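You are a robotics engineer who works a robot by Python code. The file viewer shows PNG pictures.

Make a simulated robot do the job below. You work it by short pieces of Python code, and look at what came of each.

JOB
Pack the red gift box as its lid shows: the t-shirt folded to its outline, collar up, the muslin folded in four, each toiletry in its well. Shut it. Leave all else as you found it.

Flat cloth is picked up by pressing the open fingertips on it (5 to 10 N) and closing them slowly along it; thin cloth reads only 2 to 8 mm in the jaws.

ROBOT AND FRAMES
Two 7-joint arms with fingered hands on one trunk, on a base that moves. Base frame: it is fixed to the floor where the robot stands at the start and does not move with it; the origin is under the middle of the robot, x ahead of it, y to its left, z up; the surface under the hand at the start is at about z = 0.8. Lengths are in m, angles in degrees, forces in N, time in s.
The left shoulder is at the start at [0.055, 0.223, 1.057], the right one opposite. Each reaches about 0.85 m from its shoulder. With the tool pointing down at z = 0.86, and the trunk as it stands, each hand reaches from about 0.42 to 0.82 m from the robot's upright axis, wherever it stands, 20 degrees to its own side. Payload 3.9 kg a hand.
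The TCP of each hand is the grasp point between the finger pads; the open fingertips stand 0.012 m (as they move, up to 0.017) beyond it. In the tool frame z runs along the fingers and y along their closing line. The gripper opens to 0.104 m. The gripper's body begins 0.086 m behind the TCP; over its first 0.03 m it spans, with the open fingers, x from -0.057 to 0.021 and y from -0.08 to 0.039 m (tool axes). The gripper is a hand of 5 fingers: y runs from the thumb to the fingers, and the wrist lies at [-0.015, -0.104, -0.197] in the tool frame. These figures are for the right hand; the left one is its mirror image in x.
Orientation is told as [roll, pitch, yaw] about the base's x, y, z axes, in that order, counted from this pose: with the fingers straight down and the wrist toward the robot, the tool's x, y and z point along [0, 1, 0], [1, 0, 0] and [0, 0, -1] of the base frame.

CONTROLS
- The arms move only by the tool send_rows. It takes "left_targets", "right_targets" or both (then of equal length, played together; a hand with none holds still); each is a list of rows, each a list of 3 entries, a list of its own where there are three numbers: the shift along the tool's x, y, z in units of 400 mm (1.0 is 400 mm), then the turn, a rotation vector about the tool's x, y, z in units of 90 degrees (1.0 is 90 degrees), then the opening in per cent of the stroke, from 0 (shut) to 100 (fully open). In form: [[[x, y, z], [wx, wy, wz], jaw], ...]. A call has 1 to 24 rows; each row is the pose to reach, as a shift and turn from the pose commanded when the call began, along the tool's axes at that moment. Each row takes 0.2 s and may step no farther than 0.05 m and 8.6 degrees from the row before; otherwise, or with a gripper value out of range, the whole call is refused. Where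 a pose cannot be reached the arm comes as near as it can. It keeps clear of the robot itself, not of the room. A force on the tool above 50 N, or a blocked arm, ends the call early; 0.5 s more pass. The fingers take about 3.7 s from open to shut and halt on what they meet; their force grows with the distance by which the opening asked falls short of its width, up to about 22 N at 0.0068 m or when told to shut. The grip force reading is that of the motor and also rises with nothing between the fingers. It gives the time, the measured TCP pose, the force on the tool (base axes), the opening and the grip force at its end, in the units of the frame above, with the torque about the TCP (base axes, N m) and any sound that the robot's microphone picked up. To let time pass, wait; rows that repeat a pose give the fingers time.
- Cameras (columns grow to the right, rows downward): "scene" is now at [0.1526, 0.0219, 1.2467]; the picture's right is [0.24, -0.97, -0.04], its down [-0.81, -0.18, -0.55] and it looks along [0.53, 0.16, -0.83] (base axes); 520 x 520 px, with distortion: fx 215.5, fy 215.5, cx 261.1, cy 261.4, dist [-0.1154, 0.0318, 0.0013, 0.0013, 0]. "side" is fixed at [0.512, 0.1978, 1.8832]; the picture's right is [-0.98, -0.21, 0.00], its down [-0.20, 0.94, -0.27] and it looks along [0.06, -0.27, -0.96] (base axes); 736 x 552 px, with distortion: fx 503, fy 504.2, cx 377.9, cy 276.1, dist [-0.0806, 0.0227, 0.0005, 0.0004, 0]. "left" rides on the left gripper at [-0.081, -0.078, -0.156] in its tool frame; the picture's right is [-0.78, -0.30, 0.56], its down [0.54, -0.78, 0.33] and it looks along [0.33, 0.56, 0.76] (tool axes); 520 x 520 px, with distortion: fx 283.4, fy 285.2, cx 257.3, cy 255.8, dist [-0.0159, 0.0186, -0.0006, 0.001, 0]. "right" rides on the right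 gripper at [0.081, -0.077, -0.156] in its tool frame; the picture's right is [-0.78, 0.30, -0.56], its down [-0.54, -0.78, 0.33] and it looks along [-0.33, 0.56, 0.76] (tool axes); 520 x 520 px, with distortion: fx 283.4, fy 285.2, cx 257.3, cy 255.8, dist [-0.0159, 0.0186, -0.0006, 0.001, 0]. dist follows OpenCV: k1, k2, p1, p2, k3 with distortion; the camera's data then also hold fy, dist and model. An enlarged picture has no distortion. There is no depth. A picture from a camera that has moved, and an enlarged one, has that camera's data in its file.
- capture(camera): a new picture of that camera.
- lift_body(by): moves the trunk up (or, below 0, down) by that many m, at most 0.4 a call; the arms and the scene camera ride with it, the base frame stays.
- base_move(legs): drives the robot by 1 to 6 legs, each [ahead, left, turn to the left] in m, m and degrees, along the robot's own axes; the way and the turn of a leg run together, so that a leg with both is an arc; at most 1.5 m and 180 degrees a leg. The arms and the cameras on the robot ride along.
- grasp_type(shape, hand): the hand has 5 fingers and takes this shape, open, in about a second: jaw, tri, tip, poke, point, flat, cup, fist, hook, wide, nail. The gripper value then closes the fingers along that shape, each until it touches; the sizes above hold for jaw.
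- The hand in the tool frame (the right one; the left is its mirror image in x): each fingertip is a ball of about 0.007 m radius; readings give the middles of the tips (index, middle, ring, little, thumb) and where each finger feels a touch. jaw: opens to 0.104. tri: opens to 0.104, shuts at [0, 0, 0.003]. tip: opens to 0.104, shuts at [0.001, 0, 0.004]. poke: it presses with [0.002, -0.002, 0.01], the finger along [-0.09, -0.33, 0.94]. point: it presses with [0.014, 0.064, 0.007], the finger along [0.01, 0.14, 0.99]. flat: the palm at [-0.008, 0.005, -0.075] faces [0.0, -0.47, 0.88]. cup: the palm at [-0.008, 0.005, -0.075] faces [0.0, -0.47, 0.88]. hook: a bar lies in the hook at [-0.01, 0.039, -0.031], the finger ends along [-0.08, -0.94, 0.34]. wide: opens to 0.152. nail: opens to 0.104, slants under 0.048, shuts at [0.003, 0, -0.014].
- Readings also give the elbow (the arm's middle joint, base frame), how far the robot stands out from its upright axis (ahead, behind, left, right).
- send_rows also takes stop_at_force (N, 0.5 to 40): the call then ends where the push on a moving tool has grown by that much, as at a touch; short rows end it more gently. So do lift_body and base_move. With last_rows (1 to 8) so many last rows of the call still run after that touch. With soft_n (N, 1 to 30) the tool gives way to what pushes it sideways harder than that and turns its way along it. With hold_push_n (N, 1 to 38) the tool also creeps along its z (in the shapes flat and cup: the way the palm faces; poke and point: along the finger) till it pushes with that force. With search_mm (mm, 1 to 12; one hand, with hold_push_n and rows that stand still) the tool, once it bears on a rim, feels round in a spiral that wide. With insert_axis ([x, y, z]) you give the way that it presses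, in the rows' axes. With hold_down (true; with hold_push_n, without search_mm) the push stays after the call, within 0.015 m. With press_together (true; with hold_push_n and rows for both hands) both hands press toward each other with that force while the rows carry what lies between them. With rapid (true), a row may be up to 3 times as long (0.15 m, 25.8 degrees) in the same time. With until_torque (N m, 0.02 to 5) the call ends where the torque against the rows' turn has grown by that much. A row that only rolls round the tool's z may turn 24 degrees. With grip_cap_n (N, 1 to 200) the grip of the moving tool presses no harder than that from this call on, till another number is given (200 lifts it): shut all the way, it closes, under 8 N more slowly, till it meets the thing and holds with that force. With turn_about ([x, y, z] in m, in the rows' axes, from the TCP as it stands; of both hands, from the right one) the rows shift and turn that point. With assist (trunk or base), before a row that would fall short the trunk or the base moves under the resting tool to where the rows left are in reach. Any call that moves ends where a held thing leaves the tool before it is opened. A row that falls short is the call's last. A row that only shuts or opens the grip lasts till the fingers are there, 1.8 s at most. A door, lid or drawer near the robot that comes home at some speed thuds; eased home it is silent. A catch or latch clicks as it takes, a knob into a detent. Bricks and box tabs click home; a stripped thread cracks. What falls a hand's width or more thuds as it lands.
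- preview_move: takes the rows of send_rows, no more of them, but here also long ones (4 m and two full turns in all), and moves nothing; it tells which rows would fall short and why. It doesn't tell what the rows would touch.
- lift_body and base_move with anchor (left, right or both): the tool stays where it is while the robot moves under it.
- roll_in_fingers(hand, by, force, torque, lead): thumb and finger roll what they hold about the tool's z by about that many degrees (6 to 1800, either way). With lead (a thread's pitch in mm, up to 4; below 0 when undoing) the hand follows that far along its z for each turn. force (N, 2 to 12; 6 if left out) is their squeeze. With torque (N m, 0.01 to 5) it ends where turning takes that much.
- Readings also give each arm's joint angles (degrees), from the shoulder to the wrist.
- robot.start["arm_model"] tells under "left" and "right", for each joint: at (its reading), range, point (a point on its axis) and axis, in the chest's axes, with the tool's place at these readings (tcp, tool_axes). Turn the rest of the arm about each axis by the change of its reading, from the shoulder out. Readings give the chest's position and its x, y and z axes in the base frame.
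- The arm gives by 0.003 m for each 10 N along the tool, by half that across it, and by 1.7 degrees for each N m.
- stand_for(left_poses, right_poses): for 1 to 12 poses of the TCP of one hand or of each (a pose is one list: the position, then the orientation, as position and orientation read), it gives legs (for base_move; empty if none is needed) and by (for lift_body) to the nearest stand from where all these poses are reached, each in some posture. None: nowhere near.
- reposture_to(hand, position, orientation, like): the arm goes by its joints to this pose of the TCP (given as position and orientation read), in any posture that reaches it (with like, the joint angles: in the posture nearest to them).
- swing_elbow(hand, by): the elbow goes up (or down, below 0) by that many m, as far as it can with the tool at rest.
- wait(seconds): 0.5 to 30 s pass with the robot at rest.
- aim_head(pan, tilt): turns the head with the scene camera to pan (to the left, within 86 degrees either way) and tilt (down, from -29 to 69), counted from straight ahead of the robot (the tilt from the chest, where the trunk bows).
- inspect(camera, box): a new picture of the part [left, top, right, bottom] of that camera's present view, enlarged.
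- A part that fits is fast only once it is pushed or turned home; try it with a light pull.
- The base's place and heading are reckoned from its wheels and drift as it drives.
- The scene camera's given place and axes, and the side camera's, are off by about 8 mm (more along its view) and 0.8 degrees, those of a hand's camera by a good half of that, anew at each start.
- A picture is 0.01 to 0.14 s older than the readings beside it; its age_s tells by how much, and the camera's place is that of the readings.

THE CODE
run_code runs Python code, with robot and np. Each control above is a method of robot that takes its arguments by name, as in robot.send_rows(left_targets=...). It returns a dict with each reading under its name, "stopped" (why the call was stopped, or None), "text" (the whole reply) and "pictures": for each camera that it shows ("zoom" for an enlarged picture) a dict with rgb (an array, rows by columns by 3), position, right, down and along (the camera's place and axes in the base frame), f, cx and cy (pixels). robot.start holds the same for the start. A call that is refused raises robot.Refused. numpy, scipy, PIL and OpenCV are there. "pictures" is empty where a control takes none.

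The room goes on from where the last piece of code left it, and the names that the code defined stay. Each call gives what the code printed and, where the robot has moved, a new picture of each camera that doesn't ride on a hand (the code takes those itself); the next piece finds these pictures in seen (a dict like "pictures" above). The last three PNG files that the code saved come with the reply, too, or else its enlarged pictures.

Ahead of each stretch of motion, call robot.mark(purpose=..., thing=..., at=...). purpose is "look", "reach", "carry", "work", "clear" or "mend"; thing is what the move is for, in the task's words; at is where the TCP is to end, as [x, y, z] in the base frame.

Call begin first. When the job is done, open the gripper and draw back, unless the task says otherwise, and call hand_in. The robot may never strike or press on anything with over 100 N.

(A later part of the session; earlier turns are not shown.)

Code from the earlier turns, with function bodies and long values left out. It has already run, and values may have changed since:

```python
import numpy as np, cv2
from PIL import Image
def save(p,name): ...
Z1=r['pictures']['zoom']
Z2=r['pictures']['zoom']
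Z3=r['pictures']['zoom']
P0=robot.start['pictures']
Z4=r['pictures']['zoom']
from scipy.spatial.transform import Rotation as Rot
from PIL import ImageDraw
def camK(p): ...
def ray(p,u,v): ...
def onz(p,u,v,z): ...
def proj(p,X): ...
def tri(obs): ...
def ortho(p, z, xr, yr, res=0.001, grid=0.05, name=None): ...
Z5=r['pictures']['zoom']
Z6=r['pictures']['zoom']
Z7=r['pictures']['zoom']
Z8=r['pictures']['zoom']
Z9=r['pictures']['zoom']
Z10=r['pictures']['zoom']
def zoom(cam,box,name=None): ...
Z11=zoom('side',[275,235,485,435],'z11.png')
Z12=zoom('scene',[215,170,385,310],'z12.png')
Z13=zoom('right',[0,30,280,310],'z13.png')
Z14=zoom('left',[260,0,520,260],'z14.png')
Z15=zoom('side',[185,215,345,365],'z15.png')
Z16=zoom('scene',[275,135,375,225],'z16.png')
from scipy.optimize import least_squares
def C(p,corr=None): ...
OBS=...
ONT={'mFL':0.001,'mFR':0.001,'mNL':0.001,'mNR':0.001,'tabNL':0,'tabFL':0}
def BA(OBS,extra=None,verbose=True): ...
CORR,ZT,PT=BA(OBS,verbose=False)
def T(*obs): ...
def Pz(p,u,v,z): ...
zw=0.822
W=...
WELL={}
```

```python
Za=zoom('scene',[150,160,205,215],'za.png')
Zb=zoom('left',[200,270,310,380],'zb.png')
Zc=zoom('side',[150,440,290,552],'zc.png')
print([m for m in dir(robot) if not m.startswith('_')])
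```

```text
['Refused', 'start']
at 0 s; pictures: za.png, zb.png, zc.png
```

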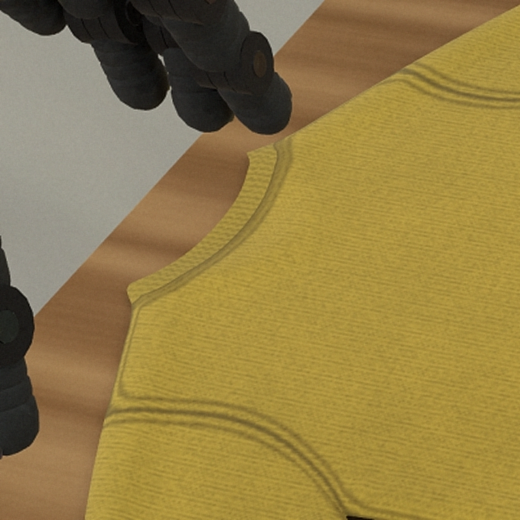

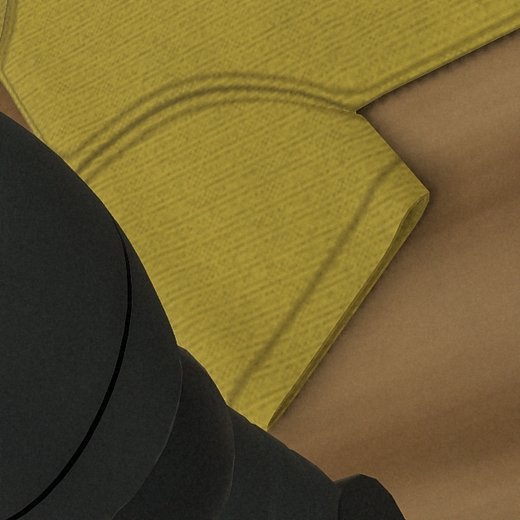

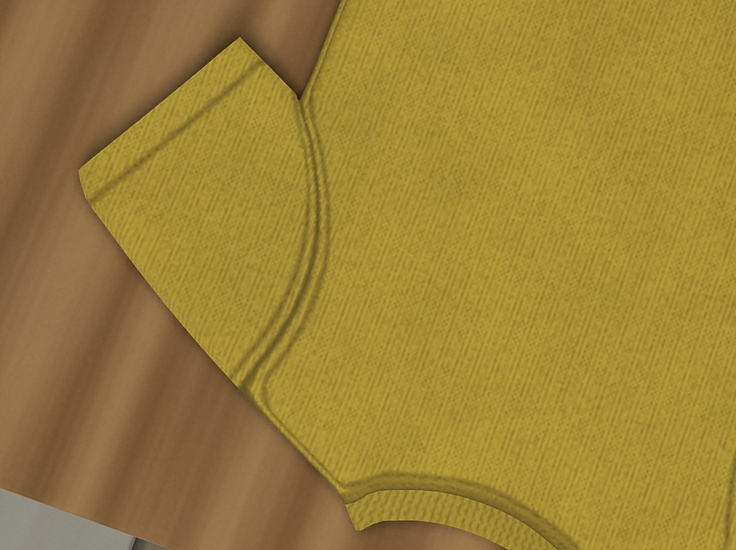

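```python
R0=np.array([[0,1,0],[1,0,0],[0,0,-1.]]).T
def ori2R(o): return Rot.from_euler('xyz',o,degrees=True).as_matrix()@R0
def R2ori(R): return Rot.from_matrix(R@R0.T).as_euler('xyz',degrees=True)
AM=robot.start['arm_model']
def fk(h,q,full=False):
    m=AM[h]; Rm=np.eye(3); t=np.zeros(3); pts=[]
    for i in range(7):
        a=np.array(m['axis'][i]); a=a/np.linalg.norm(a); p=np.array(m['point'][i])
        pts.append(Rm@p+t)
        Ri=Rot.from_rotvec(a*np.radians(q[i]-m['at'][i])).as_matrix()
        t=t+Rm@(p-Ri@p); Rm=Rm@Ri
    P=Rm@np.array(m['tcp'])+t; R=Rm@np.array(m['tool_axes']).T
    return (P,R,np.array(pts)) if full else (P,R)
S=robot.start
def chest(S): return np.array(S['chest position']),np.array(S['chest axes']).T
cp,cR=chest(S)
for h in ['left','right']:
    P,R,pts=fk(h,S[h+'_joint angles'],True); print(cp+cR@P,R2ori(cR@R)); print(cp+pts@cR.T)
# shirt frame
SO=np.array([0.678,0.1675]); sa=np.radians(-5.3); SV=np.array([np.cos(sa),np.sin(sa)]); SU=np.array([-np.sin(sa),np.cos(sa)])
def sh(u,v,z): return np.r_[SO+u*SU+v*SV,z]
def pose(p,o): return [float(a) for a in p]+[float(a) for a in o]
L=[pose(sh(.24,-.18,.81),[0,0,-5]),pose(sh(.24,.18,.81),[0,0,-5]),pose(sh(.24,0.03,.83),[0,25,-5])]
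Rr=[pose(sh(.02,-.115,.81),[0,0,-5]),pose(sh(.02,.115,.81),[0,0,-5]),pose(sh(.02,-0.03,.83),[0,25,-5])]
print(robot.stand_for(left_poses=L[:2],right_poses=Rr[:2]))
print(robot.stand_for(left_poses=L,right_poses=Rr))
```

```text
[0.4549 0.3201 1.0001] [ 0.028  -0.0468 -0.007 ]
[[0.0553 0.1536 1.0571]
 [0.0553 0.2231 1.057 ]
 [0.0897 0.3142 1.044 ]
 [0.1859 0.5225 1.0249]
 [0.2482 0.4717 1.0825]
 [0.3504 0.3351 1.1972]
 [0.3835 0.3351 1.1533]]
[ 0.5076 -0.1172  0.9989] [ 0.2129  0.2198 -0.0504]
[[ 0.0554 -0.1535  1.057 ]
 [ 0.0553 -0.223   1.057 ]
 [ 0.1321 -0.2834  1.0685]
 [ 0.3218 -0.4091  1.1025]
 [ 0.3607 -0.3246  1.1359]
 [ 0.4038 -0.1329  1.1964]
 [ 0.4368 -0.1327  1.1525]]
{'stopped': None, 'text': 'legs: [[0.3, 0.075, 0.0]]\nby: 0.1', 'legs': [[0.3, 0.075, 0.0]], 'by': 0.1, 'pictures': {}}
{'stopped': None, 'text': 'legs: [[0.3, 0.075, 0.0]]\nby: 0.1', 'legs': [[0.3, 0.075, 0.0]], 'by': 0.1, 'pictures': {}}
at 0 s; pictures: scene, side
```

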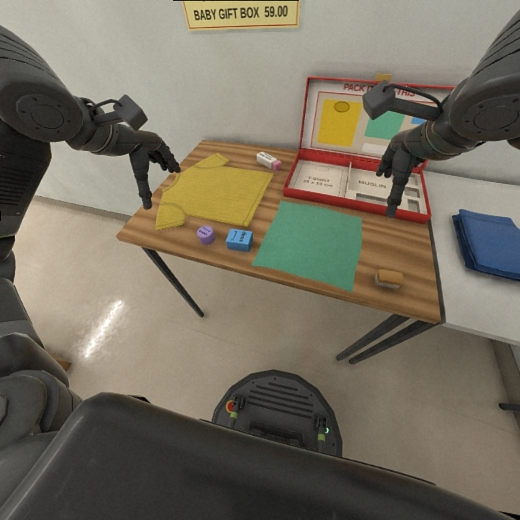

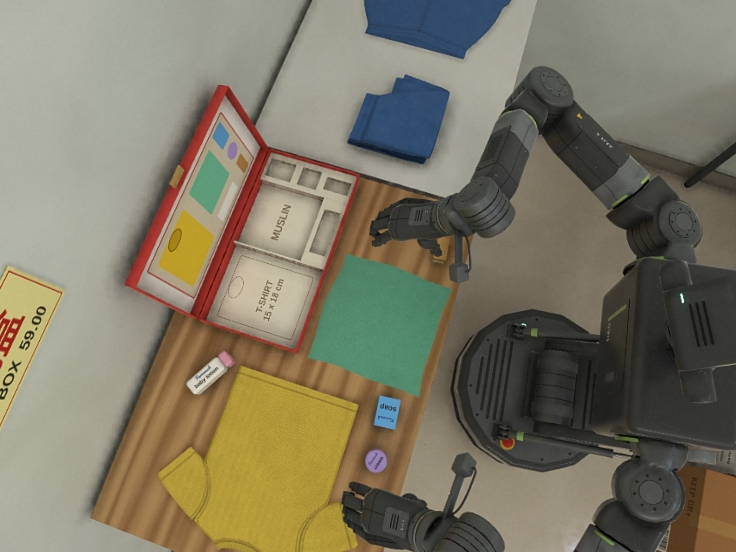

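```python
ortho(C(P0['side']),0.0,(-0.7,1.2),(-0.9,1.0),res=0.0025,grid=0.1,name='f_side.png')
ortho(C(P0['scene']),0.0,(-0.7,1.2),(-0.9,1.2),res=0.0025,grid=0.1,name='f_scene.png')
def ik(h,P,R,q0,cp,cR,wreg=0.02,margin=3):
    m=AM[h]; rg=np.array(m['range']); lo=rg[:,0]+margin; hi=rg[:,1]-margin
    Pc=cR.T@(np.array(P)-cp); Rc=cR.T@R; q0=np.clip(np.array(q0,float),lo+1e-3,hi-1e-3)
    def f(q):
        p,r=fk(h,q); return np.r_[(p-Pc)*1000,np.degrees(Rot.from_matrix(r@Rc.T).as_rotvec())*2,(q-q0)*wreg]
    s=least_squares(f,q0,bounds=(lo,hi),max_nfev=60)
    e=f(s.x); return s.x,np.linalg.norm(e[:3]),np.linalg.norm(e[3:6])/2
qL=S['left_joint angles'];qR=S['right_joint angles']
for dx in [0.1,0.15,0.2]:
  for dz in [0,0.08]:
    c2=cp+[dx,0.30,dz]
    print('dx',dx,'dz',dz)
    for h,q,PP in [('left',qL,[(sh(.24,-.18,.81),[0,0,-5]),(sh(.24,.03,.83),[0,25,-5]),(sh(.24,.18,.81),[0,0,-5]),(sh(.24,-.03,.83),[0,-30,-5])]),('right',qR,[(sh(.02,-.115,.81),[0,0,-5]),(sh(.02,-.03,.83),[0,25,-5]),(sh(.02,.115,.81),[0,0,-5]),(sh(.02,.03,.83),[0,-30,-5])])]:
        for p,o in PP:
            q2,e1,e2=ik(h,p,ori2R(o),q,c2,cR); print('  ',h,np.round(p,2),o,np.round(q2),round(e1,1),round(e2,1))
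```

```text
dx 0.1 dz 0
   left [0.52 0.42 0.81] [0, 0, -5] [  61.   41.  -60.  135.   35. -100.   68.] 0.0 0.0
   left [0.73 0.4  0.83] [0, 25, -5] [ 85.  13. -60.  56.  57. -93.  31.] 0.0 0.0
   left [0.88 0.39 0.81] [0, 0, -5] [ 92.  -6. -59.  10.  50. -51.  12.] 0.5 0.4
   left [0.67 0.41 0.83] [0, -30, -5] [ 55.  37. -59. 119.   1. -73.  64.] 0.0 0.0
   right [0.57 0.2  0.81] [0, 0, -5] [  88.   38.  -88.  124. -137.   92.  -90.] 0.0 0.0
   right [0.65 0.19 0.83] [0, 25, -5] [  92.   28.  -80.   85. -107.   90. -120.] 0.0 0.0
   right [0.79 0.18 0.81] [0, 0, -5] [  91.   23.  -85.   68. -128.   66. -123.] 0.0 0.0
   right [0.71 0.18 0.83] [0, -30, -5] [ 115.   25. -131.  110. -161.   71.  -57.] 0.0 0.1
dx 0.1 dz 0.08
   left [0.52 0.42 0.81] [0, 0, -5] [ 49.  42. -64. 130.  21. -89.  66.] 0.0 0.0
   left [0.73 0.4  0.83] [0, 25, -5] [ 79.  13. -62.  54.  54. -85.  30.] 0.0 0.0
   left [0.88 0.39 0.81] [0, 0, -5] [ 85.  -7. -58.   8.  47. -41.  13.] 4.2 3.0
   left [0.67 0.41 0.83] [0, -30, -5] [ 46.  36. -61. 112. -10. -64.  69.] 0.0 0.0
   right [0.57 0.2  0.81] [0, 0, -5] [  79.   37.  -93.  120. -149.   86.  -88.] 0.0 0.0
   right [0.65 0.19 0.83] [0, 25, -5] [  85.   28.  -84.   83. -113.   82. -120.] 0.0 0.0
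   right [0.79 0.18 0.81] [0, 0, -5] [  84.   21.  -88.   63. -133.   59. -120.] 0.0 0.0
   right [0.71 0.18 0.83] [0, -30, -5] [ 112.   13. -144.  102. -161.   69.  -42.] 1.1 2.8
dx 0.15 dz 0
   left [0.52 0.42 0.81] [0, 0, -5] [  59.   39.  -59.  141.   37. -108.   71.] 5.0 4.1
   left [0.73 0.4  0.83] [0, 25, -5] [ 81.  20. -60.  75.  59. -98.  40.] 0.0 0.0
   left [0.88 0.39 0.81] [0, 0, -5] [ 82.  11. -62.  52.  43. -66.  32.] 0.0 0.0
   left [0.67 0.41 0.83] [0, -30, -5] [ 52.  40. -61. 129.  -2. -79.  67.] 0.0 0.0
   right [0.57 0.2  0.81] [0, 0, -5] [  86.   38.  -88.  134. -138.   98.  -83.] 0.0 0.0
   right [0.65 0.19 0.83] [0, 25, -5] [  92.   33.  -81.   98. -107.   92. -112.] 0.0 0.0
   right [0.79 0.18 0.81] [0, 0, -5] [  90.   29.  -86.   84. -131.   72. -115.] 0.0 0.0
   right [0.71 0.18 0.83] [0, -30, -5] [ 119.   24. -136.  120. -161.   78.  -50.] 0.0 0.1
dx 0.15 dz 0.08
   left [0.52 0.42 0.81] [0, 0, -5] [ 45.  44. -66. 139.  17. -94.  70.] 0.0 0.0
   left [0.73 0.4  0.83] [0, 25, -5] [ 74.  20. -62.  73.  54. -90.  39.] 0.0 0.0
   left [0.88 0.39 0.81] [0, 0, -5] [ 76.   9. -63.  46.  40. -57.  32.] 0.0 0.0
   left [0.67 0.41 0.83] [0, -30, -5] [ 43.  39. -64. 121. -14. -69.  72.] 0.0 0.0
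   right [0.57 0.2  0.81] [0, 0, -5] [  77.   38.  -95.  129. -152.   92.  -82.] 0.0 0.0
   right [0.65 0.19 0.83] [0, 25, -5] [  84.   33.  -85.   96. -114.   84. -111.] 0.0 0.0
   right [0.79 0.18 0.81] [0, 0, -5] [  83.   27.  -89.   80. -137.   64. -111.] 0.0 0.0
   right [0.71 0.18 0.83] [0, -30, -5] [ 112.   14. -144.  112. -161.   78.  -40.] 1.6 3.6
dx 0.2 dz 0
   left [0.52 0.42 0.81] [0, 0, -5] [  73.   37.  -72.  141.   52. -112.   85.] 15.5 14.2
   left [0.73 0.4  0.83] [0, 25, -5] [  78.   25.  -60.   89.   60. -102.   48.] 0.0 0.0
   left [0.88 0.39 0.81] [0, 0, -5] [ 78.  19. -62.  71.  40. -74.  41.] 0.0 0.0
   left [0.67 0.41 0.83] [0, -30, -5] [ 50.  42. -64. 138.  -7. -86.  69.] 0.0 0.0
   right [0.57 0.2  0.81] [0, 0, -5] [  87.   36.  -90.  141. -136.  105.  -76.] 2.5 2.0
   right [0.65 0.19 0.83] [0, 25, -5] [  91.   37.  -81.  110. -106.   93. -104.] 0.0 0.0
   right [0.79 0.18 0.81] [0, 0, -5] [  90.   34.  -86.   97. -133.   77. -108.] 0.0 0.0
   right [0.71 0.18 0.83] [0, -30, -5] [ 120.   22. -137.  129. -161.   87.  -45.] 0.0 0.1
dx 0.2 dz 0.08
   left [0.52 0.42 0.81] [0, 0, -5] [  43.   39.  -66.  141.   18. -106.   71.] 11.6 7.3
   left [0.73 0.4  0.83] [0, 25, -5] [ 70.  25. -62.  87.  54. -94.  47.] 0.0 0.0
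   left [0.88 0.39 0.81] [0, 0, -5] [ 71.  17. -63.  67.  35. -65.  41.] 0.0 0.0
   left [0.67 0.41 0.83] [0, -30, -5] [ 40.  42. -68. 129. -19. -75.  74.] 0.0 0.0
   right [0.57 0.2  0.81] [0, 0, -5] [  74.   38.  -98.  137. -156.   99.  -77.] 0.0 0.0
   right [0.65 0.19 0.83] [0, 25, -5] [  84.   37.  -86.  108. -115.   86. -104.] 0.0 0.0
   right [0.79 0.18 0.81] [0, 0, -5] [  82.   33.  -89.   93. -141.   70. -104.] 0.0 0.0
   right [0.71 0.18 0.83] [0, -30, -5] [ 112.   13. -144.  121. -161.   88.  -36.] 2.0 4.0
at 0 s; pictures: f_side.png, f_scene.png
```

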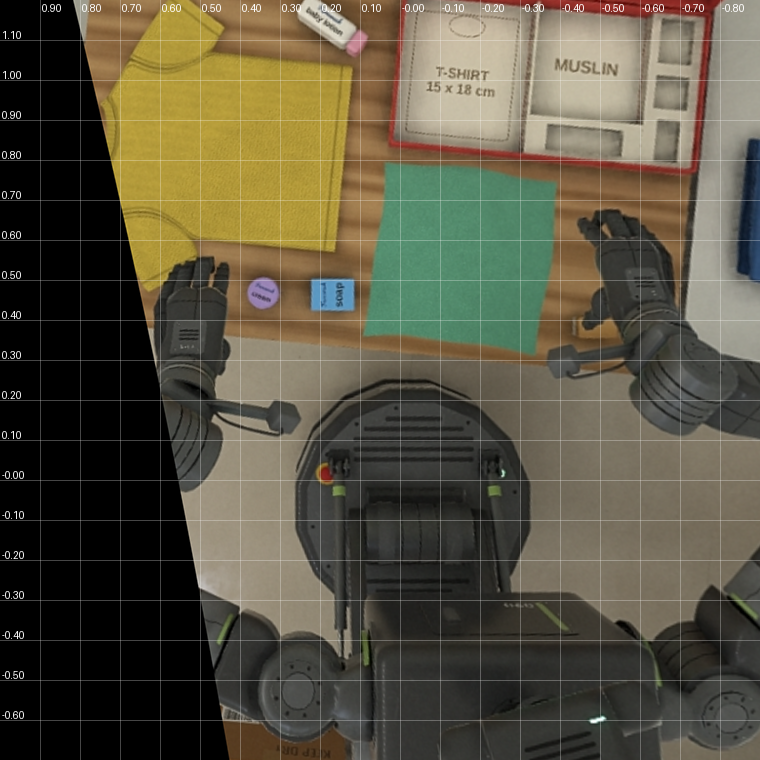

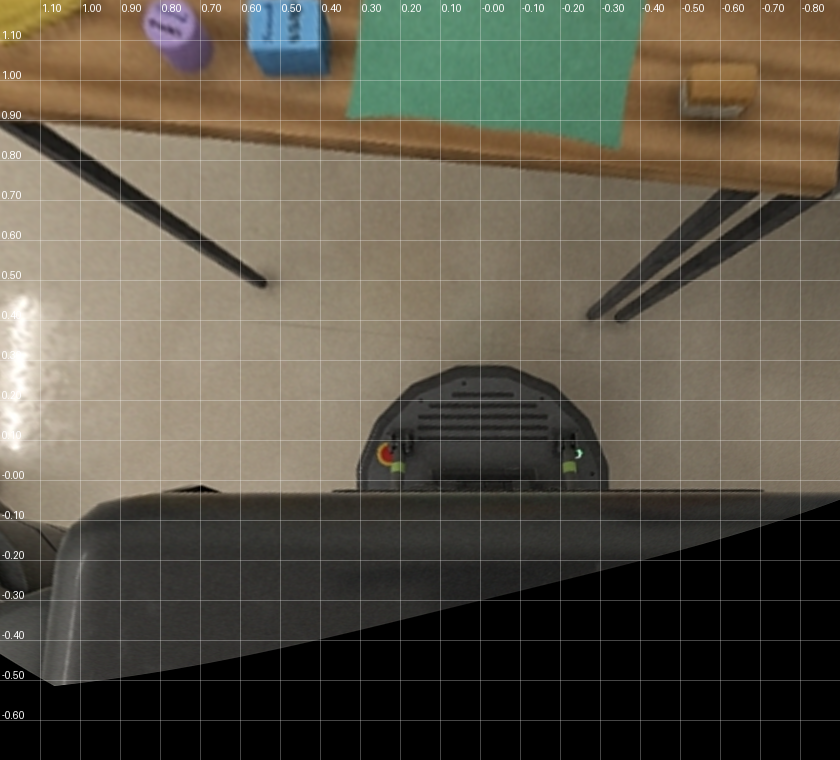

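```python
Zd=zoom('side',[596,412,736,552],'zd.png')
Ze=zoom('scene',[0,300,130,430],'ze.png')
for z in [0,0.2,0.3,0.4,0.5]:
    print(z,Pz(P0['side'],703,470,z),Pz(P0['side'],680,548,z),Pz(P0['scene'],72,363,z))
```

```text
0 [-0.7168  0.1444  0.    ] [-0.6496  0.4246  0.    ] [0.0234 1.2278 0.    ]
0.2 [-0.5868  0.1503  0.2   ] [-0.5267  0.4009  0.2   ] [0.0434 1.0364 0.2   ]
0.3 [-0.5218  0.1533  0.3   ] [-0.4652  0.389   0.3   ] [0.0535 0.9407 0.3   ]
0.4 [-0.4568  0.1563  0.4   ] [-0.4038  0.3771  0.4   ] [0.0635 0.845  0.4   ]
0.5 [-0.3917  0.1593  0.5   ] [-0.3424  0.3653  0.5   ] [0.0735 0.7493 0.5   ]
at 0 s; pictures: zd.png, ze.png
```

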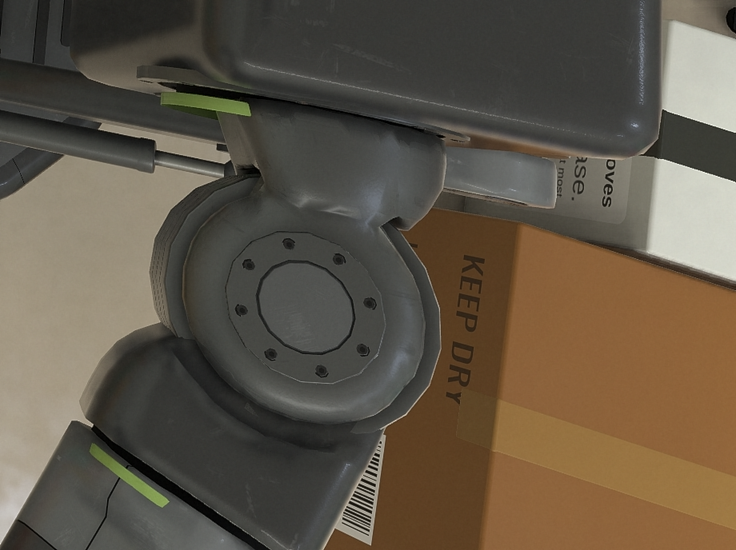

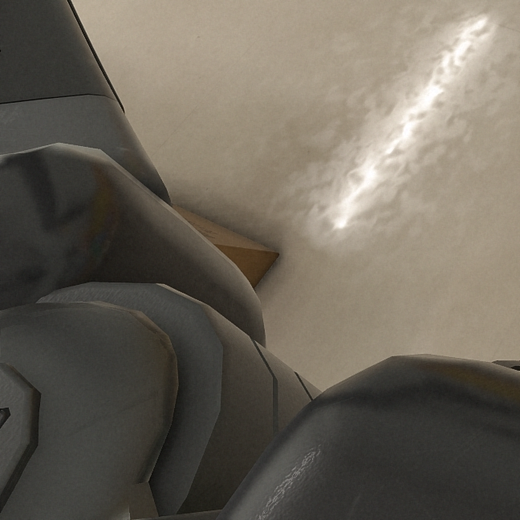

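```python
def Ry_(yaw,tilt=0,dirdeg=0):
    # hand with given yaw, then leaned so that the wrist moves toward horizontal direction dirdeg by tilt degrees
    d=np.radians(dirdeg); ax=np.array([-np.sin(d),np.cos(d),0])
    return Rot.from_rotvec(ax*np.radians(tilt)).as_matrix()@ori2R([0,0,yaw])
def chain(h,lst,q,c2,cR,n=4):
    P,R=fk(h,q); P=c2+cR@P; R=cR@R
    for p,Rt in lst:
        rv=Rot.from_matrix(Rt@R.T).as_rotvec()
        for k in range(1,n+1):
            q,e1,e2=ik(h,P+(p-P)*k/n,Rot.from_rotvec(rv*k/n).as_matrix()@R,q,c2,cR)
        P,R=p,Rt
        pts=fk(h,q,True)[2]@cR.T+c2
        print('  ',h,np.round(p,2),np.round(R2ori(Rt)),np.round(q),round(e1,1),round(e2,1),'elbow',np.round(pts[3],2))
    return q
for b in [(0.14,0.27,0),(0.17,0.27,0.06)]:
    c2=cp+b; print(b)
    chain('left',[(sh(.24,-.17,.81),Ry_(-15)),(sh(.24,.0,.83),Ry_(-15,35,-5)),(sh(.24,.17,.81),Ry_(-15)),(sh(.24,0,.83),Ry_(-15,-35,-5))],qL,c2,cR)
    chain('right',[(sh(.035,-.12,.81),Ry_(85)),(sh(.035,-.03,.83),Ry_(85,35,-5)),(sh(.035,.12,.81),Ry_(70)),(sh(.035,.03,.83),Ry_(70,-35,-5))],qR,c2,cR)
```

```text
(0.14, 0.27, 0)
   left [0.53 0.42 0.81] [  0.   0. -15.] [ 56.  52. -55. 141.  41. -89.  58.] 1.1 0.8 elbow [0.36 0.74 0.92]
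   left [0.7  0.41 0.83] [ -7.  34. -17.] [  80.   22.  -56.   69.   68. -102.   26.] 0.0 0.0 elbow [0.49 0.6  0.97]
   left [0.87 0.39 0.81] [  0.   0. -15.] [ 81.  16. -58.  53.  50. -64.  16.] 0.0 0.0 elbow [0.5  0.56 0.97]
   left [0.7  0.41 0.83] [  7. -34. -17.] [ 46.  44. -52. 123.  -0. -60.  53.] 0.0 0.0 elbow [0.35 0.71 0.87]
   right [0.56 0.21 0.81] [ 0.  0. 85.] [ 134.   27. -144.  122.  -97.    7. -169.] 4.8 9.4 elbow [ 0.45 -0.09  1.21]
   right [0.65 0.21 0.83] [35. -0. 85.] [  75.   31.  -59.   89.  -90.   80. -169.] 22.1 36.6 elbow [ 0.46 -0.11  0.95]
   right [0.8  0.19 0.81] [ 0.  0. 70.] [ 120.   20. -139.   83.  -90.    9. -169.] 10.4 23.2 elbow [ 0.49 -0.05  1.15]
   right [0.71 0.2  0.83] [-34.  -9.  73.] [ 109.   40. -117.  110. -146.   28. -152.] 0.0 0.0 elbow [ 0.46 -0.15  1.09]
(0.17, 0.27, 0.06)
   left [0.53 0.42 0.81] [  0.   0. -15.] [ 45.  54. -58. 141.  30. -84.  58.] 4.5 2.9 elbow [0.36 0.75 0.95]
   left [0.7  0.41 0.83] [ -7.  34. -17.] [ 71.  25. -56.  78.  64. -99.  29.] 0.0 0.0 elbow [0.5  0.62 0.99]
   left [0.87 0.39 0.81] [  0.   0. -15.] [ 72.  19. -57.  62.  44. -61.  21.] 0.0 0.0 elbow [0.51 0.58 0.98]
   left [0.7  0.41 0.83] [  7. -34. -17.] [ 33.  43. -49. 122. -12. -55.  56.] 0.0 0.0 elbow [0.34 0.7  0.89]
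   right [0.56 0.21 0.81] [ 0.  0. 85.] [ 124.   27. -144.  120. -103.    7. -169.] 1.9 3.7 elbow [ 0.5  -0.09  1.23]
   right [0.65 0.21 0.83] [35. -0. 85.] [  82.   37.  -81.   97.  -90.   62. -169.] 19.2 36.1 elbow [ 0.49 -0.13  1.04]
   right [0.8  0.19 0.81] [ 0.  0. 70.] [ 116.   18. -144.   84.  -91.    3. -169.] 8.3 18.6 elbow [ 0.53 -0.04  1.19]
   right [0.71 0.2  0.83] [-34.  -9.  73.] [  95.   42. -111.  113. -160.   33. -149.] 0.0 0.0 elbow [ 0.48 -0.16  1.09]
at 0 s; pictures: none, as the robot has not moved
```

```python
c2=cp+[0.14,0.27,0]
def scan(h,p,q,c2,cR,tilt=0,dirdeg=0):
    out={}
    for sgn in (1,-1):
        qq=q
        for yaw in range(0,sgn*181,sgn*15):
            qq,e1,e2=ik(h,p,Ry_(yaw,tilt,dirdeg),qq,c2,cR)
            if e2>1.0 or e1>1.5: break
            out[yaw]=qq
    return (min(out),max(out)) if out else None
for nm,h,q,p in [('hemN','right',qR,sh(.035,-.12,.81)),('hemF','right',qR,sh(.035,.12,.81)),('hemC','right',qR,sh(.035,0,.81)),('mid','left',qL,sh(.18,0,.81)),('collar','left',qL,sh(.33,0,.81)),('hemC','left',qL,sh(.035,0,.81)),('mid','right',qR,sh(.18,0,.81))]:
    print(nm,h,[ (t,d,scan(h,p,q,c2,cR,t,d)) for t,d in [(0,0),(30,0),(30,180),(30,90),(30,-90)]])
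```

```text
hemN right [(0, 0, (-180, 60)), (30, 0, (-120, 45)), (30, 180, (-180, 0)), (30, 90, (-75, 75)), (30, -90, (-180, 105))]
hemF right [(0, 0, (-75, 30)), (30, 0, (-15, 0)), (30, 180, (-180, 0)), (30, 90, (-45, 30)), (30, -90, (-105, 15))]
hemC right [(0, 0, (-180, 45)), (30, 0, (-75, 30)), (30, 180, (-180, 0)), (30, 90, (-75, 45)), (30, -90, (-180, 30))]
mid left [(0, 0, (-180, 135)), (30, 0, (-90, 75)), (30, 180, (-180, 75)), (30, 90, (-180, 150)), (30, -90, (-135, 75))]
collar left [(0, 0, (-180, 150)), (30, 0, (-75, 90)), (30, 180, (-180, 120)), (30, 90, (-135, 165)), (30, -90, (-165, 105))]
hemC left [(0, 0, (-135, 75)), (30, 0, (-90, 45)), (30, 180, (-180, 60)), (30, 90, (-180, 120)), (30, -90, (-105, 15))]
mid right [(0, 0, (-60, 60)), (30, 0, (-30, 30)), (30, 180, (-180, 90)), (30, 90, (-15, 45)), (30, -90, (-135, 45))]
at 0 s; pictures: none, as the robot has not moved
```

```python
qR2=[107.6,37.9,-73.7,112,69,-96,70]
c2=cp+[0,0,0]
qR2,e1,e2=ik('right',np.array(S['right_position']),ori2R([0,0,0]),qR2,c2,cR); print(qR2,e1,e2)
for b in [(0.14,0.27,0),(0.17,0.30,0.0),(0.2,0.30,0.08)]:
    c2=cp+b; print(b)
    chain('right',[(sh(.04,-.12,.81),Ry_(85)),(sh(.04,-.03,.83),Ry_(85,35,-5)),(sh(.04,.12,.81),Ry_(75)),(sh(.04,.03,.83),Ry_(75,-35,-5))],qR2,c2,cR)
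    chain('left',[(sh(.25,-.17,.81),Ry_(-60)),(sh(.25,.0,.83),Ry_(-60,35,-5)),(sh(.24,.17,.81),Ry_(-30)),(sh(.24,0,.83),Ry_(-30,-35,-5))],qL,c2,cR)
```

```text
[107.6152  37.6683 -74.0197 111.745   68.4854 -95.9889  69.7701] 5.8570249348221754e-05 4.561046622923286e-05
(0.14, 0.27, 0)
   right [0.56 0.22 0.81] [ 0.  0. 85.] [ 81.  42. -77. 113.  89. -60. -19.] 0.0 0.0 elbow [ 0.44 -0.16  0.98]
   right [0.65 0.21 0.83] [35. -0. 85.] [ 84.  20. -72.  54. 120. -92. -40.] 0.0 0.0 elbow [ 0.5  -0.05  0.98]
   right [0.8  0.2  0.81] [ 0.  0. 75.] [ 88.  17. -74.  45. 103. -68. -53.] 0.0 0.0 elbow [ 0.51 -0.03  1.  ]
   right [0.71 0.2  0.83] [-35.  -6.  77.] [ 78.  41. -75. 108.  51. -46. -14.] 0.0 0.0 elbow [ 0.44 -0.15  0.97]
   left [0.53 0.43 0.81] [  0.   0. -60.] [ 53.  61. -48. 130.  75. -66.  -1.] 0.0 0.0 elbow [0.32 0.77 0.94]
   left [0.7  0.42 0.83] [-30.  19. -65.] [  82.   21.  -56.   49.   92. -100.  -24.] 0.0 0.0 elbow [0.5  0.6  0.98]
   left [0.87 0.39 0.81] [  0.   0. -30.] [ 83.  16. -61.  47.  65. -60.  -6.] 0.0 0.0 elbow [0.51 0.57 0.98]
   left [0.7  0.41 0.83] [ 16. -31. -35.] [ 47.  47. -50. 121.  12. -50.  35.] 0.0 0.0 elbow [0.35 0.72 0.88]
(0.17, 0.3, 0.0)
   right [0.56 0.22 0.81] [ 0.  0. 85.] [ 80.  50. -77. 120.  90. -59. -19.] 0.0 0.0 elbow [ 0.44 -0.16  0.99]
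   right [0.65 0.21 0.83] [35. -0. 85.] [ 82.  29. -73.  67. 122. -89. -37.] 0.0 0.0 elbow [ 0.51 -0.06  0.98]
   right [0.8  0.2  0.81] [ 0.  0. 75.] [ 87.  26. -75.  60. 102. -66. -48.] 0.0 0.0 elbow [ 0.52 -0.05  1.  ]
   right [0.71 0.2  0.83] [-35.  -6.  77.] [ 75.  48. -74. 116.  50. -46. -13.] 0.0 0.0 elbow [ 0.44 -0.15  0.97]
   left [0.53 0.43 0.81] [  0.   0. -60.] [ 54.  59. -50. 136.  69. -68.   8.] 0.0 0.0 elbow [0.36 0.79 0.93]
   left [0.7  0.42 0.83] [-30.  19. -65.] [ 79.  23. -56.  62.  93. -98. -15.] 0.0 0.0 elbow [0.52 0.64 0.96]
   left [0.87 0.39 0.81] [  0.   0. -30.] [ 80.  18. -61.  59.  60. -63.   4.] 0.0 0.0 elbow [0.53 0.61 0.96]
   left [0.7  0.41 0.83] [ 16. -31. -35.] [ 47.  45. -54. 126.   6. -57.  40.] 0.0 0.0 elbow [0.38 0.74 0.87]
(0.2, 0.3, 0.08)
   right [0.56 0.22 0.81] [ 0.  0. 85.] [ 76.  51. -89. 122.  79. -47. -18.] 0.0 0.0 elbow [ 0.46 -0.17  1.05]
   right [0.65 0.21 0.83] [35. -0. 85.] [ 77.  32. -80.  71. 122. -80. -42.] 0.0 0.0 elbow [ 0.52 -0.08  1.03]
   right [0.8  0.2  0.81] [ 0.  0. 75.] [ 80.  30. -81.  66. 102. -56. -49.] 0.0 0.0 elbow [ 0.53 -0.07  1.05]
   right [0.71 0.2  0.83] [-35.  -6.  77.] [ 63.  49. -75. 117.  35. -41.  -8.] 0.0 0.0 elbow [ 0.44 -0.16  1.01]
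   left [0.53 0.43 0.81] [  0.   0. -60.] [ 43.  61. -59. 137.  54. -57.   9.] 0.0 0.0 elbow [0.36 0.8  1.  ]
   left [0.7  0.42 0.83] [-30.  19. -65.] [ 70.  27. -59.  69.  91. -90. -16.] 0.0 0.0 elbow [0.52 0.66 1.  ]
   left [0.87 0.39 0.81] [  0.   0. -30.] [ 71.  21. -62.  66.  54. -57.   9.] 0.0 0.0 elbow [0.54 0.62 1.  ]
   left [0.7  0.41 0.83] [ 16. -31. -35.] [ 30.  43. -51. 124.  -9. -48.  42.] 0.0 0.0 elbow [0.36 0.73 0.91]
at 0 s; pictures: none, as the robot has not moved
```

```python
ST=dict(robot.start)
def upd(r,show=True):
    global ST
    for k,v in r.items():
        if k not in('pictures','text'): ST[k]=v
    if show:
        print('t',r.get('time'),'stopped:',r.get('stopped'))
        for h in ['left','right']:
            if h+'_position' in r: print(' ',h,r[h+'_position'],r[h+'_orientation'],'F',r[h+'_contact_force'],'w',r[h+'_gripper_width'],'g',r[h+'_grasp_force'],'q',r[h+'_joint angles'])
    return r
def cur(h): return np.array(ST[h+'_position'],float),ori2R(ST[h+'_orientation'])
JAW={'left':100.,'right':100.}
def torows(h,seq):
    P0_,R0_=cur(h)
    return [[[float(a) for a in R0_.T@(np.array(p)-P0_)/0.4],[float(a) for a in Rot.from_matrix(R0_.T@R).as_rotvec()/(np.pi/2)],float(np.clip(j,0,100))] for p,R,j in seq]
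def slerp(Ra,Rb,t): return Rot.from_rotvec(Rot.from_matrix(Rb@Ra.T).as_rotvec()*t).as_matrix()@Ra
def ang(Ra,Rb): return np.degrees(Rot.from_matrix(Rb@Ra.T).magnitude())
def dense(h,wps,m=40,smooth=True,start=None):
    # polyline through waypoints (p,R,jaw), corners rounded a little
    pts=[start or (*cur(h),JAW[h])]+[(np.array(p,float),R,j) for p,R,j in wps]
    out=[pts[0]]
    for a,b in zip(pts[:-1],pts[1:]):
        for k in range(1,m+1):
            t=k/m; out.append((a[0]+(b[0]-a[0])*t,slerp(a[1],b[1],t),a[2]+(b[2]-a[2])*t))
    return out
def cost(d,step,astep):
    return np.r_[0,np.cumsum([max(np.linalg.norm(b[0]-a[0])/step,ang(a[1],b[1])/astep,1e-6) for a,b in zip(d[:-1],d[1:])])]
def resample(d,n,step,astep,ease=0.35):
    s=cost(d,step,astep); out=[]
    for k in range(1,n+1):
        t=k/n; t=(1-ease)*t+ease*(3*t*t-2*t**3); x=t*s[-1]
        i=min(max(np.searchsorted(s,x),1),len(d)-1); f=(x-s[i-1])/(s[i]-s[i-1]); a,b=d[i-1],d[i]
        out.append((a[0]+(b[0]-a[0])*f,slerp(a[1],b[1],f),a[2]+(b[2]-a[2])*f))
    return out
def plan(step=0.035,astep=6.8,n=None,**W):
    D={h:dense(h,w) for h,w in W.items()}
    n=n or max(2,int(np.ceil(max(cost(d,step,astep)[-1] for d in D.values()))))
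    return {h:resample(d,n,step,astep) for h,d in D.items()}
def send(seqs,show=True,**kw):
    n=len(next(iter(seqs.values()))); nc=int(np.ceil(n/24)); per=int(np.ceil(n/nc))
    for i in range(0,n,per):
        r=robot.send_rows(**{h+'_targets':torows(h,s[i:i+per]) for h,s in seqs.items()},**kw)
        for h,s in seqs.items(): JAW[h]=float(s[i:i+per][-1][2])
        upd(r,show and (i+per>=n or bool(r['stopped'])))
        if r['stopped']: break
    return r
def prev(seqs):
    n=len(next(iter(seqs.values()))); idx=np.unique(np.linspace(0,n-1,min(n,24)).round().astype(int))
    r=robot.preview_move(**{h+'_targets':torows(h,[s[i] for i in idx]) for h,s in seqs.items()}); print(r['text']); return r
def cap(cam,name=None):
    p=robot.capture(camera=cam)['pictures'][cam]; p['cam']=cam
    if name: save(p,name)
    return p
def zoom(cam,box,name=None):
    p=robot.inspect(camera=cam, box=box)['pictures']['zoom']; p['cam']=cam
    if name: save(p,name)
    return p
tp=np.array([0.42,-0.06,0.95]); qt,e1,e2=ik('right',tp,Ry_(85),[90,45,-77,113,89,-65,-19],cp,cR); print(qt,e1,e2)
for t in np.linspace(0,1,9):
    P,R=fk('right',np.array(qR)*(1-t)+qt*t); print(np.round(cp+cR@P,3),np.round((cR@R)[:,2],2))
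```

```text
[ 96.8548  42.2876 -70.128  112.0662 104.7346 -71.7472 -14.716 ] 0.00143657346397329 0.001825377127449248
[ 0.508 -0.117  0.999] [-0.  0. -1.]
[ 0.429 -0.012  1.006] [-0.38  0.48 -0.79]
[0.367 0.056 1.088] [-0.61  0.76 -0.21]
[0.374 0.075 1.196] [-0.42  0.79  0.45]
[0.451 0.055 1.258] [0.16 0.62 0.77]
[0.544 0.02  1.231] [0.75 0.4  0.53]
[ 0.585 -0.009  1.128] [ 0.96  0.24 -0.12]
[ 0.537 -0.031  1.012] [ 0.64  0.13 -0.75]
[ 0.42 -0.06  0.95] [ 0.  0. -1.]
at 0 s; pictures: none, as the robot has not moved
```

```python
robot.mark(purpose='reach',thing='t-shirt',at=[0.57,0.22,0.95])
r=upd(robot.reposture_to(hand='right',position=[0.42,-0.06,0.95],orientation=[0,0,85],like=[float(a) for a in qt]))
if not r['stopped']:
    r=upd(robot.base_move(legs=[[0.15,0.28,0]])); print(r['text'])
```

```text
t 6.2 stopped: None
  left [0.4564, 0.3206, 0.9982] [-0.1, 0.1, 0.0] F [0.3, -0.2, 0.4] w 0.1037 g 0.0 q [78.3, 68.0, -35.4, 121.1, 73.5, -98.4, 42.2]
  right [0.4201, -0.06, 0.9502] [0.0, 0.1, 85.0] F [-0.2, 0.0, 0.0] w 0.1037 g 0.0 q [95.6, 42.1, -68.2, 112.4, 104.0, -73.0, -14.2]
t 8.8 stopped: None
  left [0.6027, 0.6029, 0.9977] [-0.2, 0.2, 0.3] F [0.3, -0.2, -0.1] w 0.1037 g 0.0 q [78.2, 68.0, -35.4, 121.0, 73.5, -98.4, 42.2]
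  right [0.5686, 0.2218, 0.9499] [0.0, 0.1, 85.3] F [-0.2, -0.1, 0.0] w 0.1037 g 0.0 q [95.6, 42.1, -68.3, 112.4, 104.0, -73.0, -14.2]
time: 8.8
left_position: [0.6027, 0.6029, 0.9977]
left_orientation: [-0.2, 0.2, 0.3]
left_contact_force: [0.3, -0.2, -0.1]
left_wrist_torque: [0.02, 0.04, 0.01]
left_gripper_width: 0.1037
left_grasp_force: 0.0
left_shape: jaw
left_fingertips: [[-0.0058, 0.0583, 0.0026], [0.0103, 0.0582, 0.0052], [0.0287, 0.0601, 0.0004], [0.0434, 0.0575, -0.0186], [-0.0004, -0.0596, 0.0025]]
left_joint angles: [78.2, 68.0, -35.4, 121.0, 73.5, -98.4, 42.2]
left_elbow: [0.331, 0.802, 1.025]
right_position: [0.5686, 0.2218, 0.9499]
right_orientation: [0.0, 0.1, 85.3]
right_contact_force: [-0.2, -0.1, 0.0]
right_wrist_torque: [0.01, -0.02, -0.02]
right_gripper_width: 0.1037
right_grasp_force: 0.0
right_shape: jaw
right_fingertips: [[0.0054, 0.0589, 0.0031], [-0.0111, 0.0601, 0.004], [-0.0277, 0.0591, -0.0002], [-0.0433, 0.0569, -0.019], [-0.0002, -0.0595, 0.002]]
right_joint angles: [95.6, 42.1, -68.3, 112.4, 104.0, -73.0, -14.2]
right_elbow: [0.461, -0.148, 1.049]
trunk travel left (down, up): [-0.181, 0.211]
robot x, y, heading: [0.15, 0.2789, 0.1]
stands out: [0.53, 0.42, 0.6, 0.5]
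chest position: [0.1654, 0.2805, 1.0627]
chest axes: [[0.9871, 0.0053, -0.1602], [-0.0056, 1.0, -0.0014], [0.1601, 0.0023, 0.9871]]
head pan, tilt: [13.9, 47.3]
at 9 s; pictures: scene, side
```

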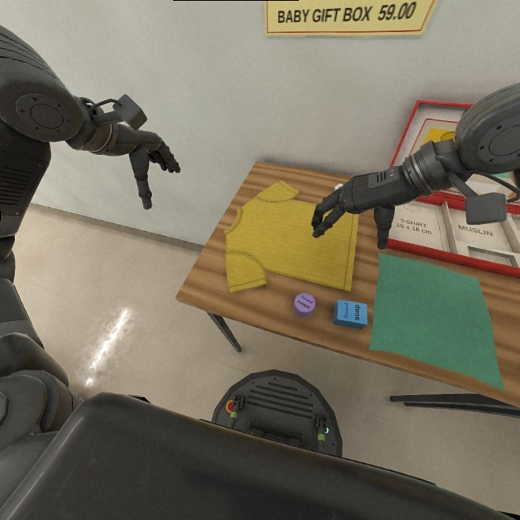

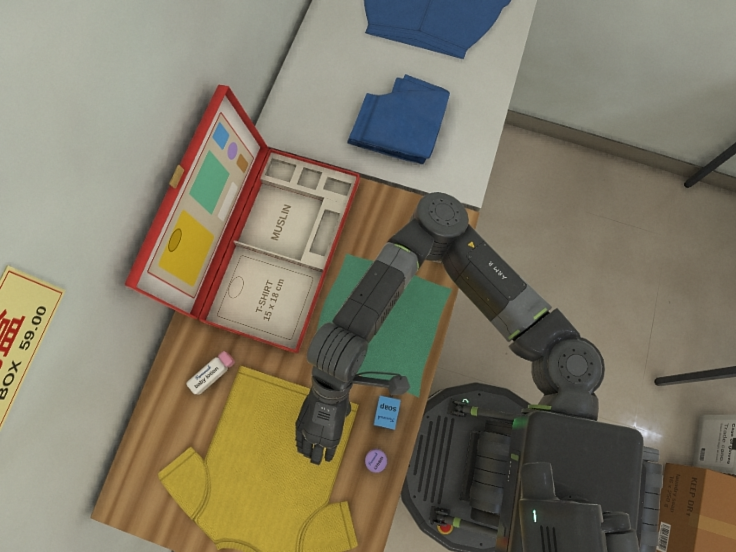

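```python
def overlay(p,pts,name,col=(255,0,0),corr=True):
    I=Image.fromarray(p['rgb']); D=ImageDraw.Draw(I)
    for uv in proj(C(p) if corr else p,np.array(pts)):
        u,v=uv; D.line([u-5,v,u-2,v],fill=col);D.line([u+2,v,u+5,v],fill=col); D.line([u,v-5,u,v-2],fill=col);D.line([u,v+2,u,v+5],fill=col)
    I.save(name)
Y1=zoom('scene',[210,160,430,380]); overlay(Y1,list(PT.values()),'a.png')
Y2=cap('right'); overlay(Y2,list(PT.values()),'b.png')
Y3=cap('left'); overlay(Y3,list(PT.values()),'c.png')
for p in (Y1,Y2,Y3): print({k:np.round(proj(C(p),PT[k])[0],1) for k in ['hemF','hemN','mFL','mNL','soap1','soap3','slv','tabFL']})
```

```text
{'hemF': array([333.9, 130.4]), 'hemN': array([313.7, 304.2]), 'mFL': array([377.9, 218.3]), 'mNL': array([360.8, 437. ]), 'soap1': array([352.6, 333.1]), 'soap3': array([285.4, 365.6]), 'slv': array([201.3,  87. ]), 'tabFL': array([107.2,  17. ])}
{'hemF': array([330.7, 455.4]), 'hemN': array([140.8, 366.5]), 'mFL': array([229.3, 481.9]), 'mNL': array([-49.3, 371.9]), 'soap1': array([ 86.7, 383.1]), 'soap3': array([ 71.8, 292.2]), 'slv': array([365.8, 332. ]), 'tabFL': array([413.8, 281.4])}
{'hemF': array([670. , -53.4]), 'hemN': array([1920.1,  -18.9]), 'mFL': array([1284.6, -206.1]), 'mNL': array([52837.4,   366.7]), 'soap1': array([ 9546.2, -1080.4]), 'soap3': array([7817.2,  228.7]), 'slv': array([429. ,  77.2]), 'tabFL': array([282.9, 112.4])}
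at 9 s; pictures: a.png, b.png, c.png
```

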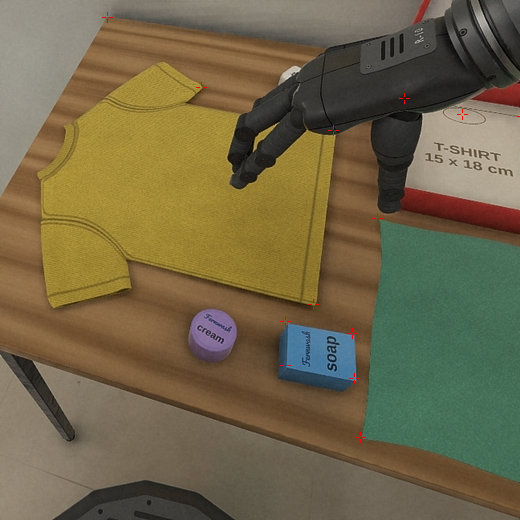

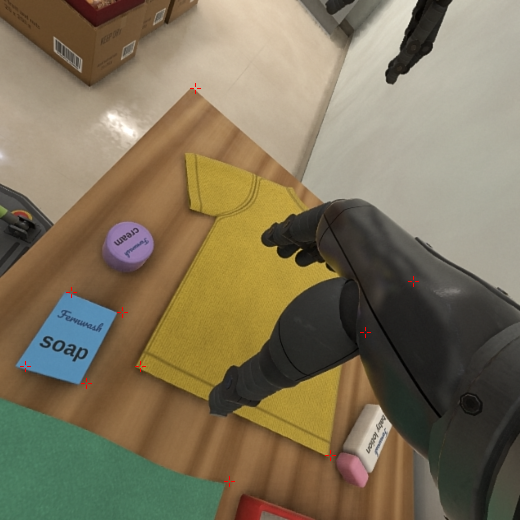

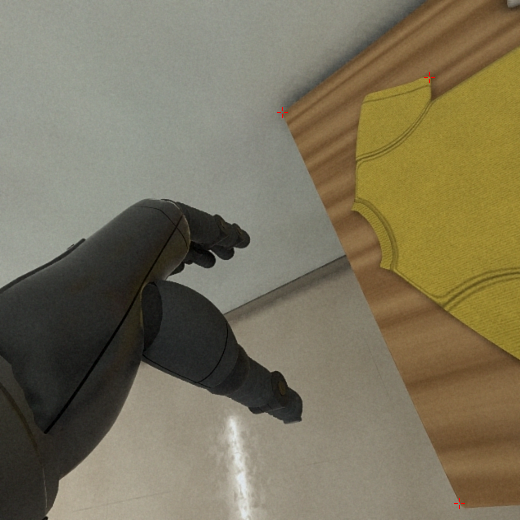

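```python
Y4=zoom('right',[0,230,260,490],'a.png')
Y5=zoom('right',[150,70,330,250],'b.png')
Y6=zoom('scene',[215,215,400,400],'c.png')
```

```text
at 9 s; pictures: a.png, b.png, c.png
```

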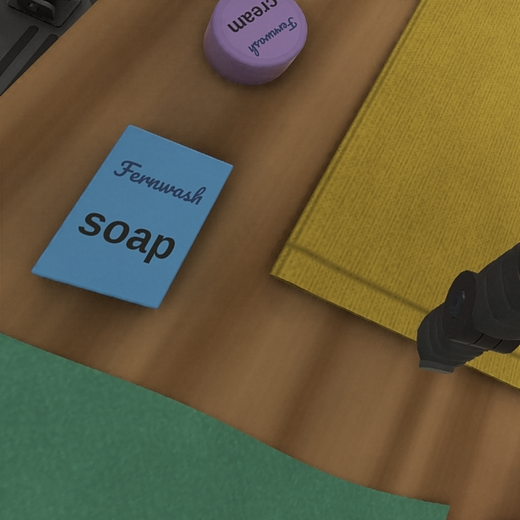

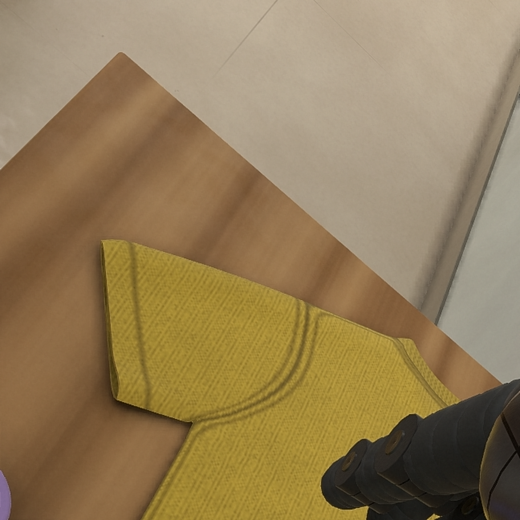

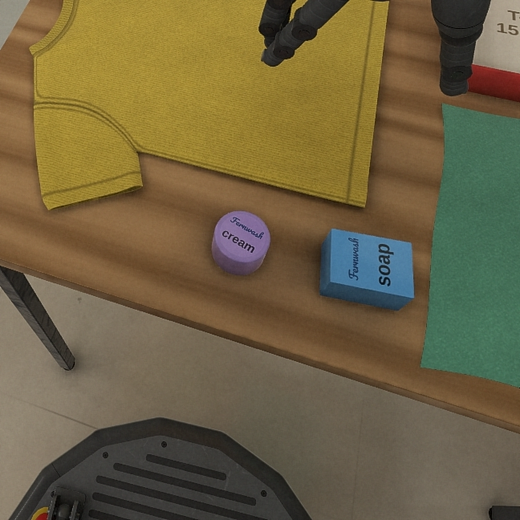

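```python
STAND=1
for p in (Y1,Y2,Y3,Y4,Y5,Y6): p['stand']=1
DR={0:np.zeros(3),1:np.zeros(3)}; DC={0:np.zeros(2),1:np.array([0.15,0.28])}
def drift(k,dr=None):
    d=(DR if dr is None else dr)[k]; Rz=Rot.from_euler('z',d[2]).as_matrix(); c=np.r_[DC[k],0]
    return Rz, c+np.r_[d[:2],0]-Rz@c      # world = Rz@reckoned + t
def C(p,corr=None,dr=None):
    corr=CORR if corr is None else corr
    e=corr[p['cam']]
    R=np.array([p['right'],p['down'],p['along']],float)
    U,_,Vt=np.linalg.svd(R); R=U@Vt
    q=dict(p); pos=np.array(p['position'])+R.T@e[:3]
    M=R.T@Rot.from_rotvec(e[3:]).as_matrix()
    if p['cam']!='side':
        Rz,t=drift(p.get('stand',0),dr); pos=Rz@pos+t; M=Rz@M
    q['position']=pos; q['right'],q['down'],q['along']=M.T
    return q
def BA(OBS,verbose=True):
    names=list(OBS); cams=['side','scene','left','right']; ks=[k for k in DR if k]
    X0=np.array([tri([(C(p),u,v) for p,u,v in OBS[n]])[0] for n in names]); nb=25+3*len(ks)
    pics={id(p):p for n in names for p,u,v in OBS[n]}
    def unpack(x):
        dr={0:np.zeros(3)}; dr.update({k:x[25+3*i:28+3*i] for i,k in enumerate(ks)})
        return {c:x[6*i:6*i+6] for i,c in enumerate(cams)}, x[24], dr, x[nb:].reshape(-1,3)
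    def res(x):
        corr,zt,dr,X=unpack(x); r=[]
        for c in cams:
            s=1 if c in('side','scene') else 0.55
            r+=list(corr[c][:3]/(np.array([.005,.005,.008])*s))+list(corr[c][3:]/(np.radians(.5)*s))
        for k in ks: r+=list(dr[k]/[.01,.01,.015])
        cc={i:C(p,corr,dr) for i,p in pics.items()}
        for n,Xi in zip(names,X):
            for p,u,v in OBS[n]: r+=list((proj(cc[id(p)],Xi)[0]-[u,v])/1.2)
            if n in ONT: r.append((Xi[2]-zt-ONT[n])/0.001)
        if ZMEAS: r.append((zt-ZMEAS)/0.001)
        return np.array(r)
    s=least_squares(res,np.r_[np.concatenate([CORR[c] for c in cams]),ZT,np.concatenate([DR[k] for k in ks]),X0.ravel()],loss='soft_l1',x_scale=0.01,max_nfev=40)
    corr,zt,dr,X=unpack(s.x)
    if verbose:
        print('cost',s.cost,'zt',zt,'drift',dr)
        for c in cams: print(c,np.round(corr[c][:3]*1000,1),np.round(np.degrees(corr[c][3:]),2))
        for n,Xi in zip(names,X): print(n,np.round(Xi,4),[round(float(np.linalg.norm(proj(C(p,corr,dr),Xi)[0]-[u,v])),1) for p,u,v in OBS[n]])
    return corr,zt,dr,dict(zip(names,X))
ZMEAS=None
OBS['hemN']+=[(Y4,270,275),(Y6,366,207)]
OBS['hemF']+=[(Y2,331,456)]
OBS['mFL']+=[(Y4,448,506),(Y6,442,104)]
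OBS['mNL']+=[(Y6,421,367)]
OBS['soap1']+=[(Y4,158,308),(Y6,412,243)]
OBS['soap2']+=[(Y4,32,272),(Y6,414,297)]
OBS['soap3']+=[(Y4,129,125),(Y6,330,284)]
OBS['soap4']+=[(Y4,234,165),(Y6,331,228)]
OBS['tabNL']+=[(Y5,121,50),(Y3,463,508)]
OBS['tabFL']+=[(Y3,282,114),(Y1,107,17)]
OBS['slv']+=[(Y3,431,76),(Y1,203,87)]
OBS['slvNT']=[(Y5,102,240),(Y6,47,209),(Z4,145,349),(Z3,545,533)]
OBS['armN']=[(Y5,192,422),(Y6,139,151),(Zb,358,113),(Z3,492,419)]
Zb['cam']='left'
CORR,ZT,DR,PT=BA(OBS)
```

```text
cost 53.95103875511067 zt 0.7964877874334733 drift {0: array([0., 0., 0.]), 1: array([ 0.002 ,  0.0034, -0.0012])}
side [ 3.7  3.8 -6.4] [0.05 0.56 0.02]
scene [-7.4 -1.  -8.9] [-0.24  0.02  1.2 ]
left [ 2.6 -1.5  3. ] [-0.08  0.09 -0.08]
right [ 0.6  2.7 -1.9] [ 0.08 -0.01 -0.03]
hemF [0.8104 0.1536 0.7998] [0.7, 1.0, 0.9, 0.8, 1.3, 3.0]
hemN [0.5435 0.1791 0.8014] [0.7, 1.0, 0.6, 3.8, 0.8, 0.4, 1.0]
mFL [0.6721 0.1067 0.798 ] [0.4, 0.3, 1.2, 0.6, 1.1, 1.0, 1.0, 0.4]
mFR [ 0.6436 -0.1416  0.7974] [1.2, 1.9, 1.8, 0.7, 0.9, 2.3]
mNL [0.4206 0.1376 0.7972] [0.1, 0.2, 0.7, 0.1, 0.5]
mNR [ 0.3938 -0.1115  0.7975] [0.4, 0.5, 0.5]
soap1 [0.5037 0.1531 0.8313] [0.6, 1.1, 0.1, 0.9, 1.3, 0.3, 0.3, 0.7]
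soap2 [0.4605 0.1529 0.8312] [0.6, 1.2, 0.2, 0.5, 0.5]
soap3 [0.4598 0.2124 0.8302] [0.5, 0.3, 0.5, 2.3, 1.0, 0.4, 2.5]
soap4 [0.5035 0.2132 0.8301] [1.2, 0.2, 1.5, 0.8, 1.7, 0.6, 0.6]
divB [ 0.8938 -0.1088  0.8242] [1.2, 0.7, 0.3, 1.8, 1.3]
ell [ 0.8673 -0.011   0.8022] [0.2, 0.6, 0.9, 0.1]
oFL [0.8882 0.0599 0.8025] [0.1, 2.5, 1.6, 0.6]
oFR [ 0.8761 -0.0852  0.802 ] [1.4, 1.0, 0.9]
slv [0.8651 0.3379 0.8036] [0.5, 0.6, 0.3, 0.3, 0.7]
lidell [ 0.9522 -0.0418  0.9803] [1.0, 0.3, 0.7, 2.3]
wellL [ 0.7228 -0.121   0.8219] [0.7, 0.9, 0.2, 0.2]
tabNL [0.4462 0.5797 0.7963] [0.8, 1.2, 0.5, 0.4]
tabFL [1.0295 0.5219 0.7965] [0.3, 1.1, 1.6, 1.4, 0.6]
lidcream [ 0.9204 -0.2763  0.9294] [0.2, 0.5]
slvNT [0.4877 0.4552 0.7952] [3.3, 3.4, 2.2, 12.4]
armN [0.56   0.3837 0.8007] [1.0, 1.2, 1.1, 0.7]
at 9 s; pictures: none, as the robot has not moved
```

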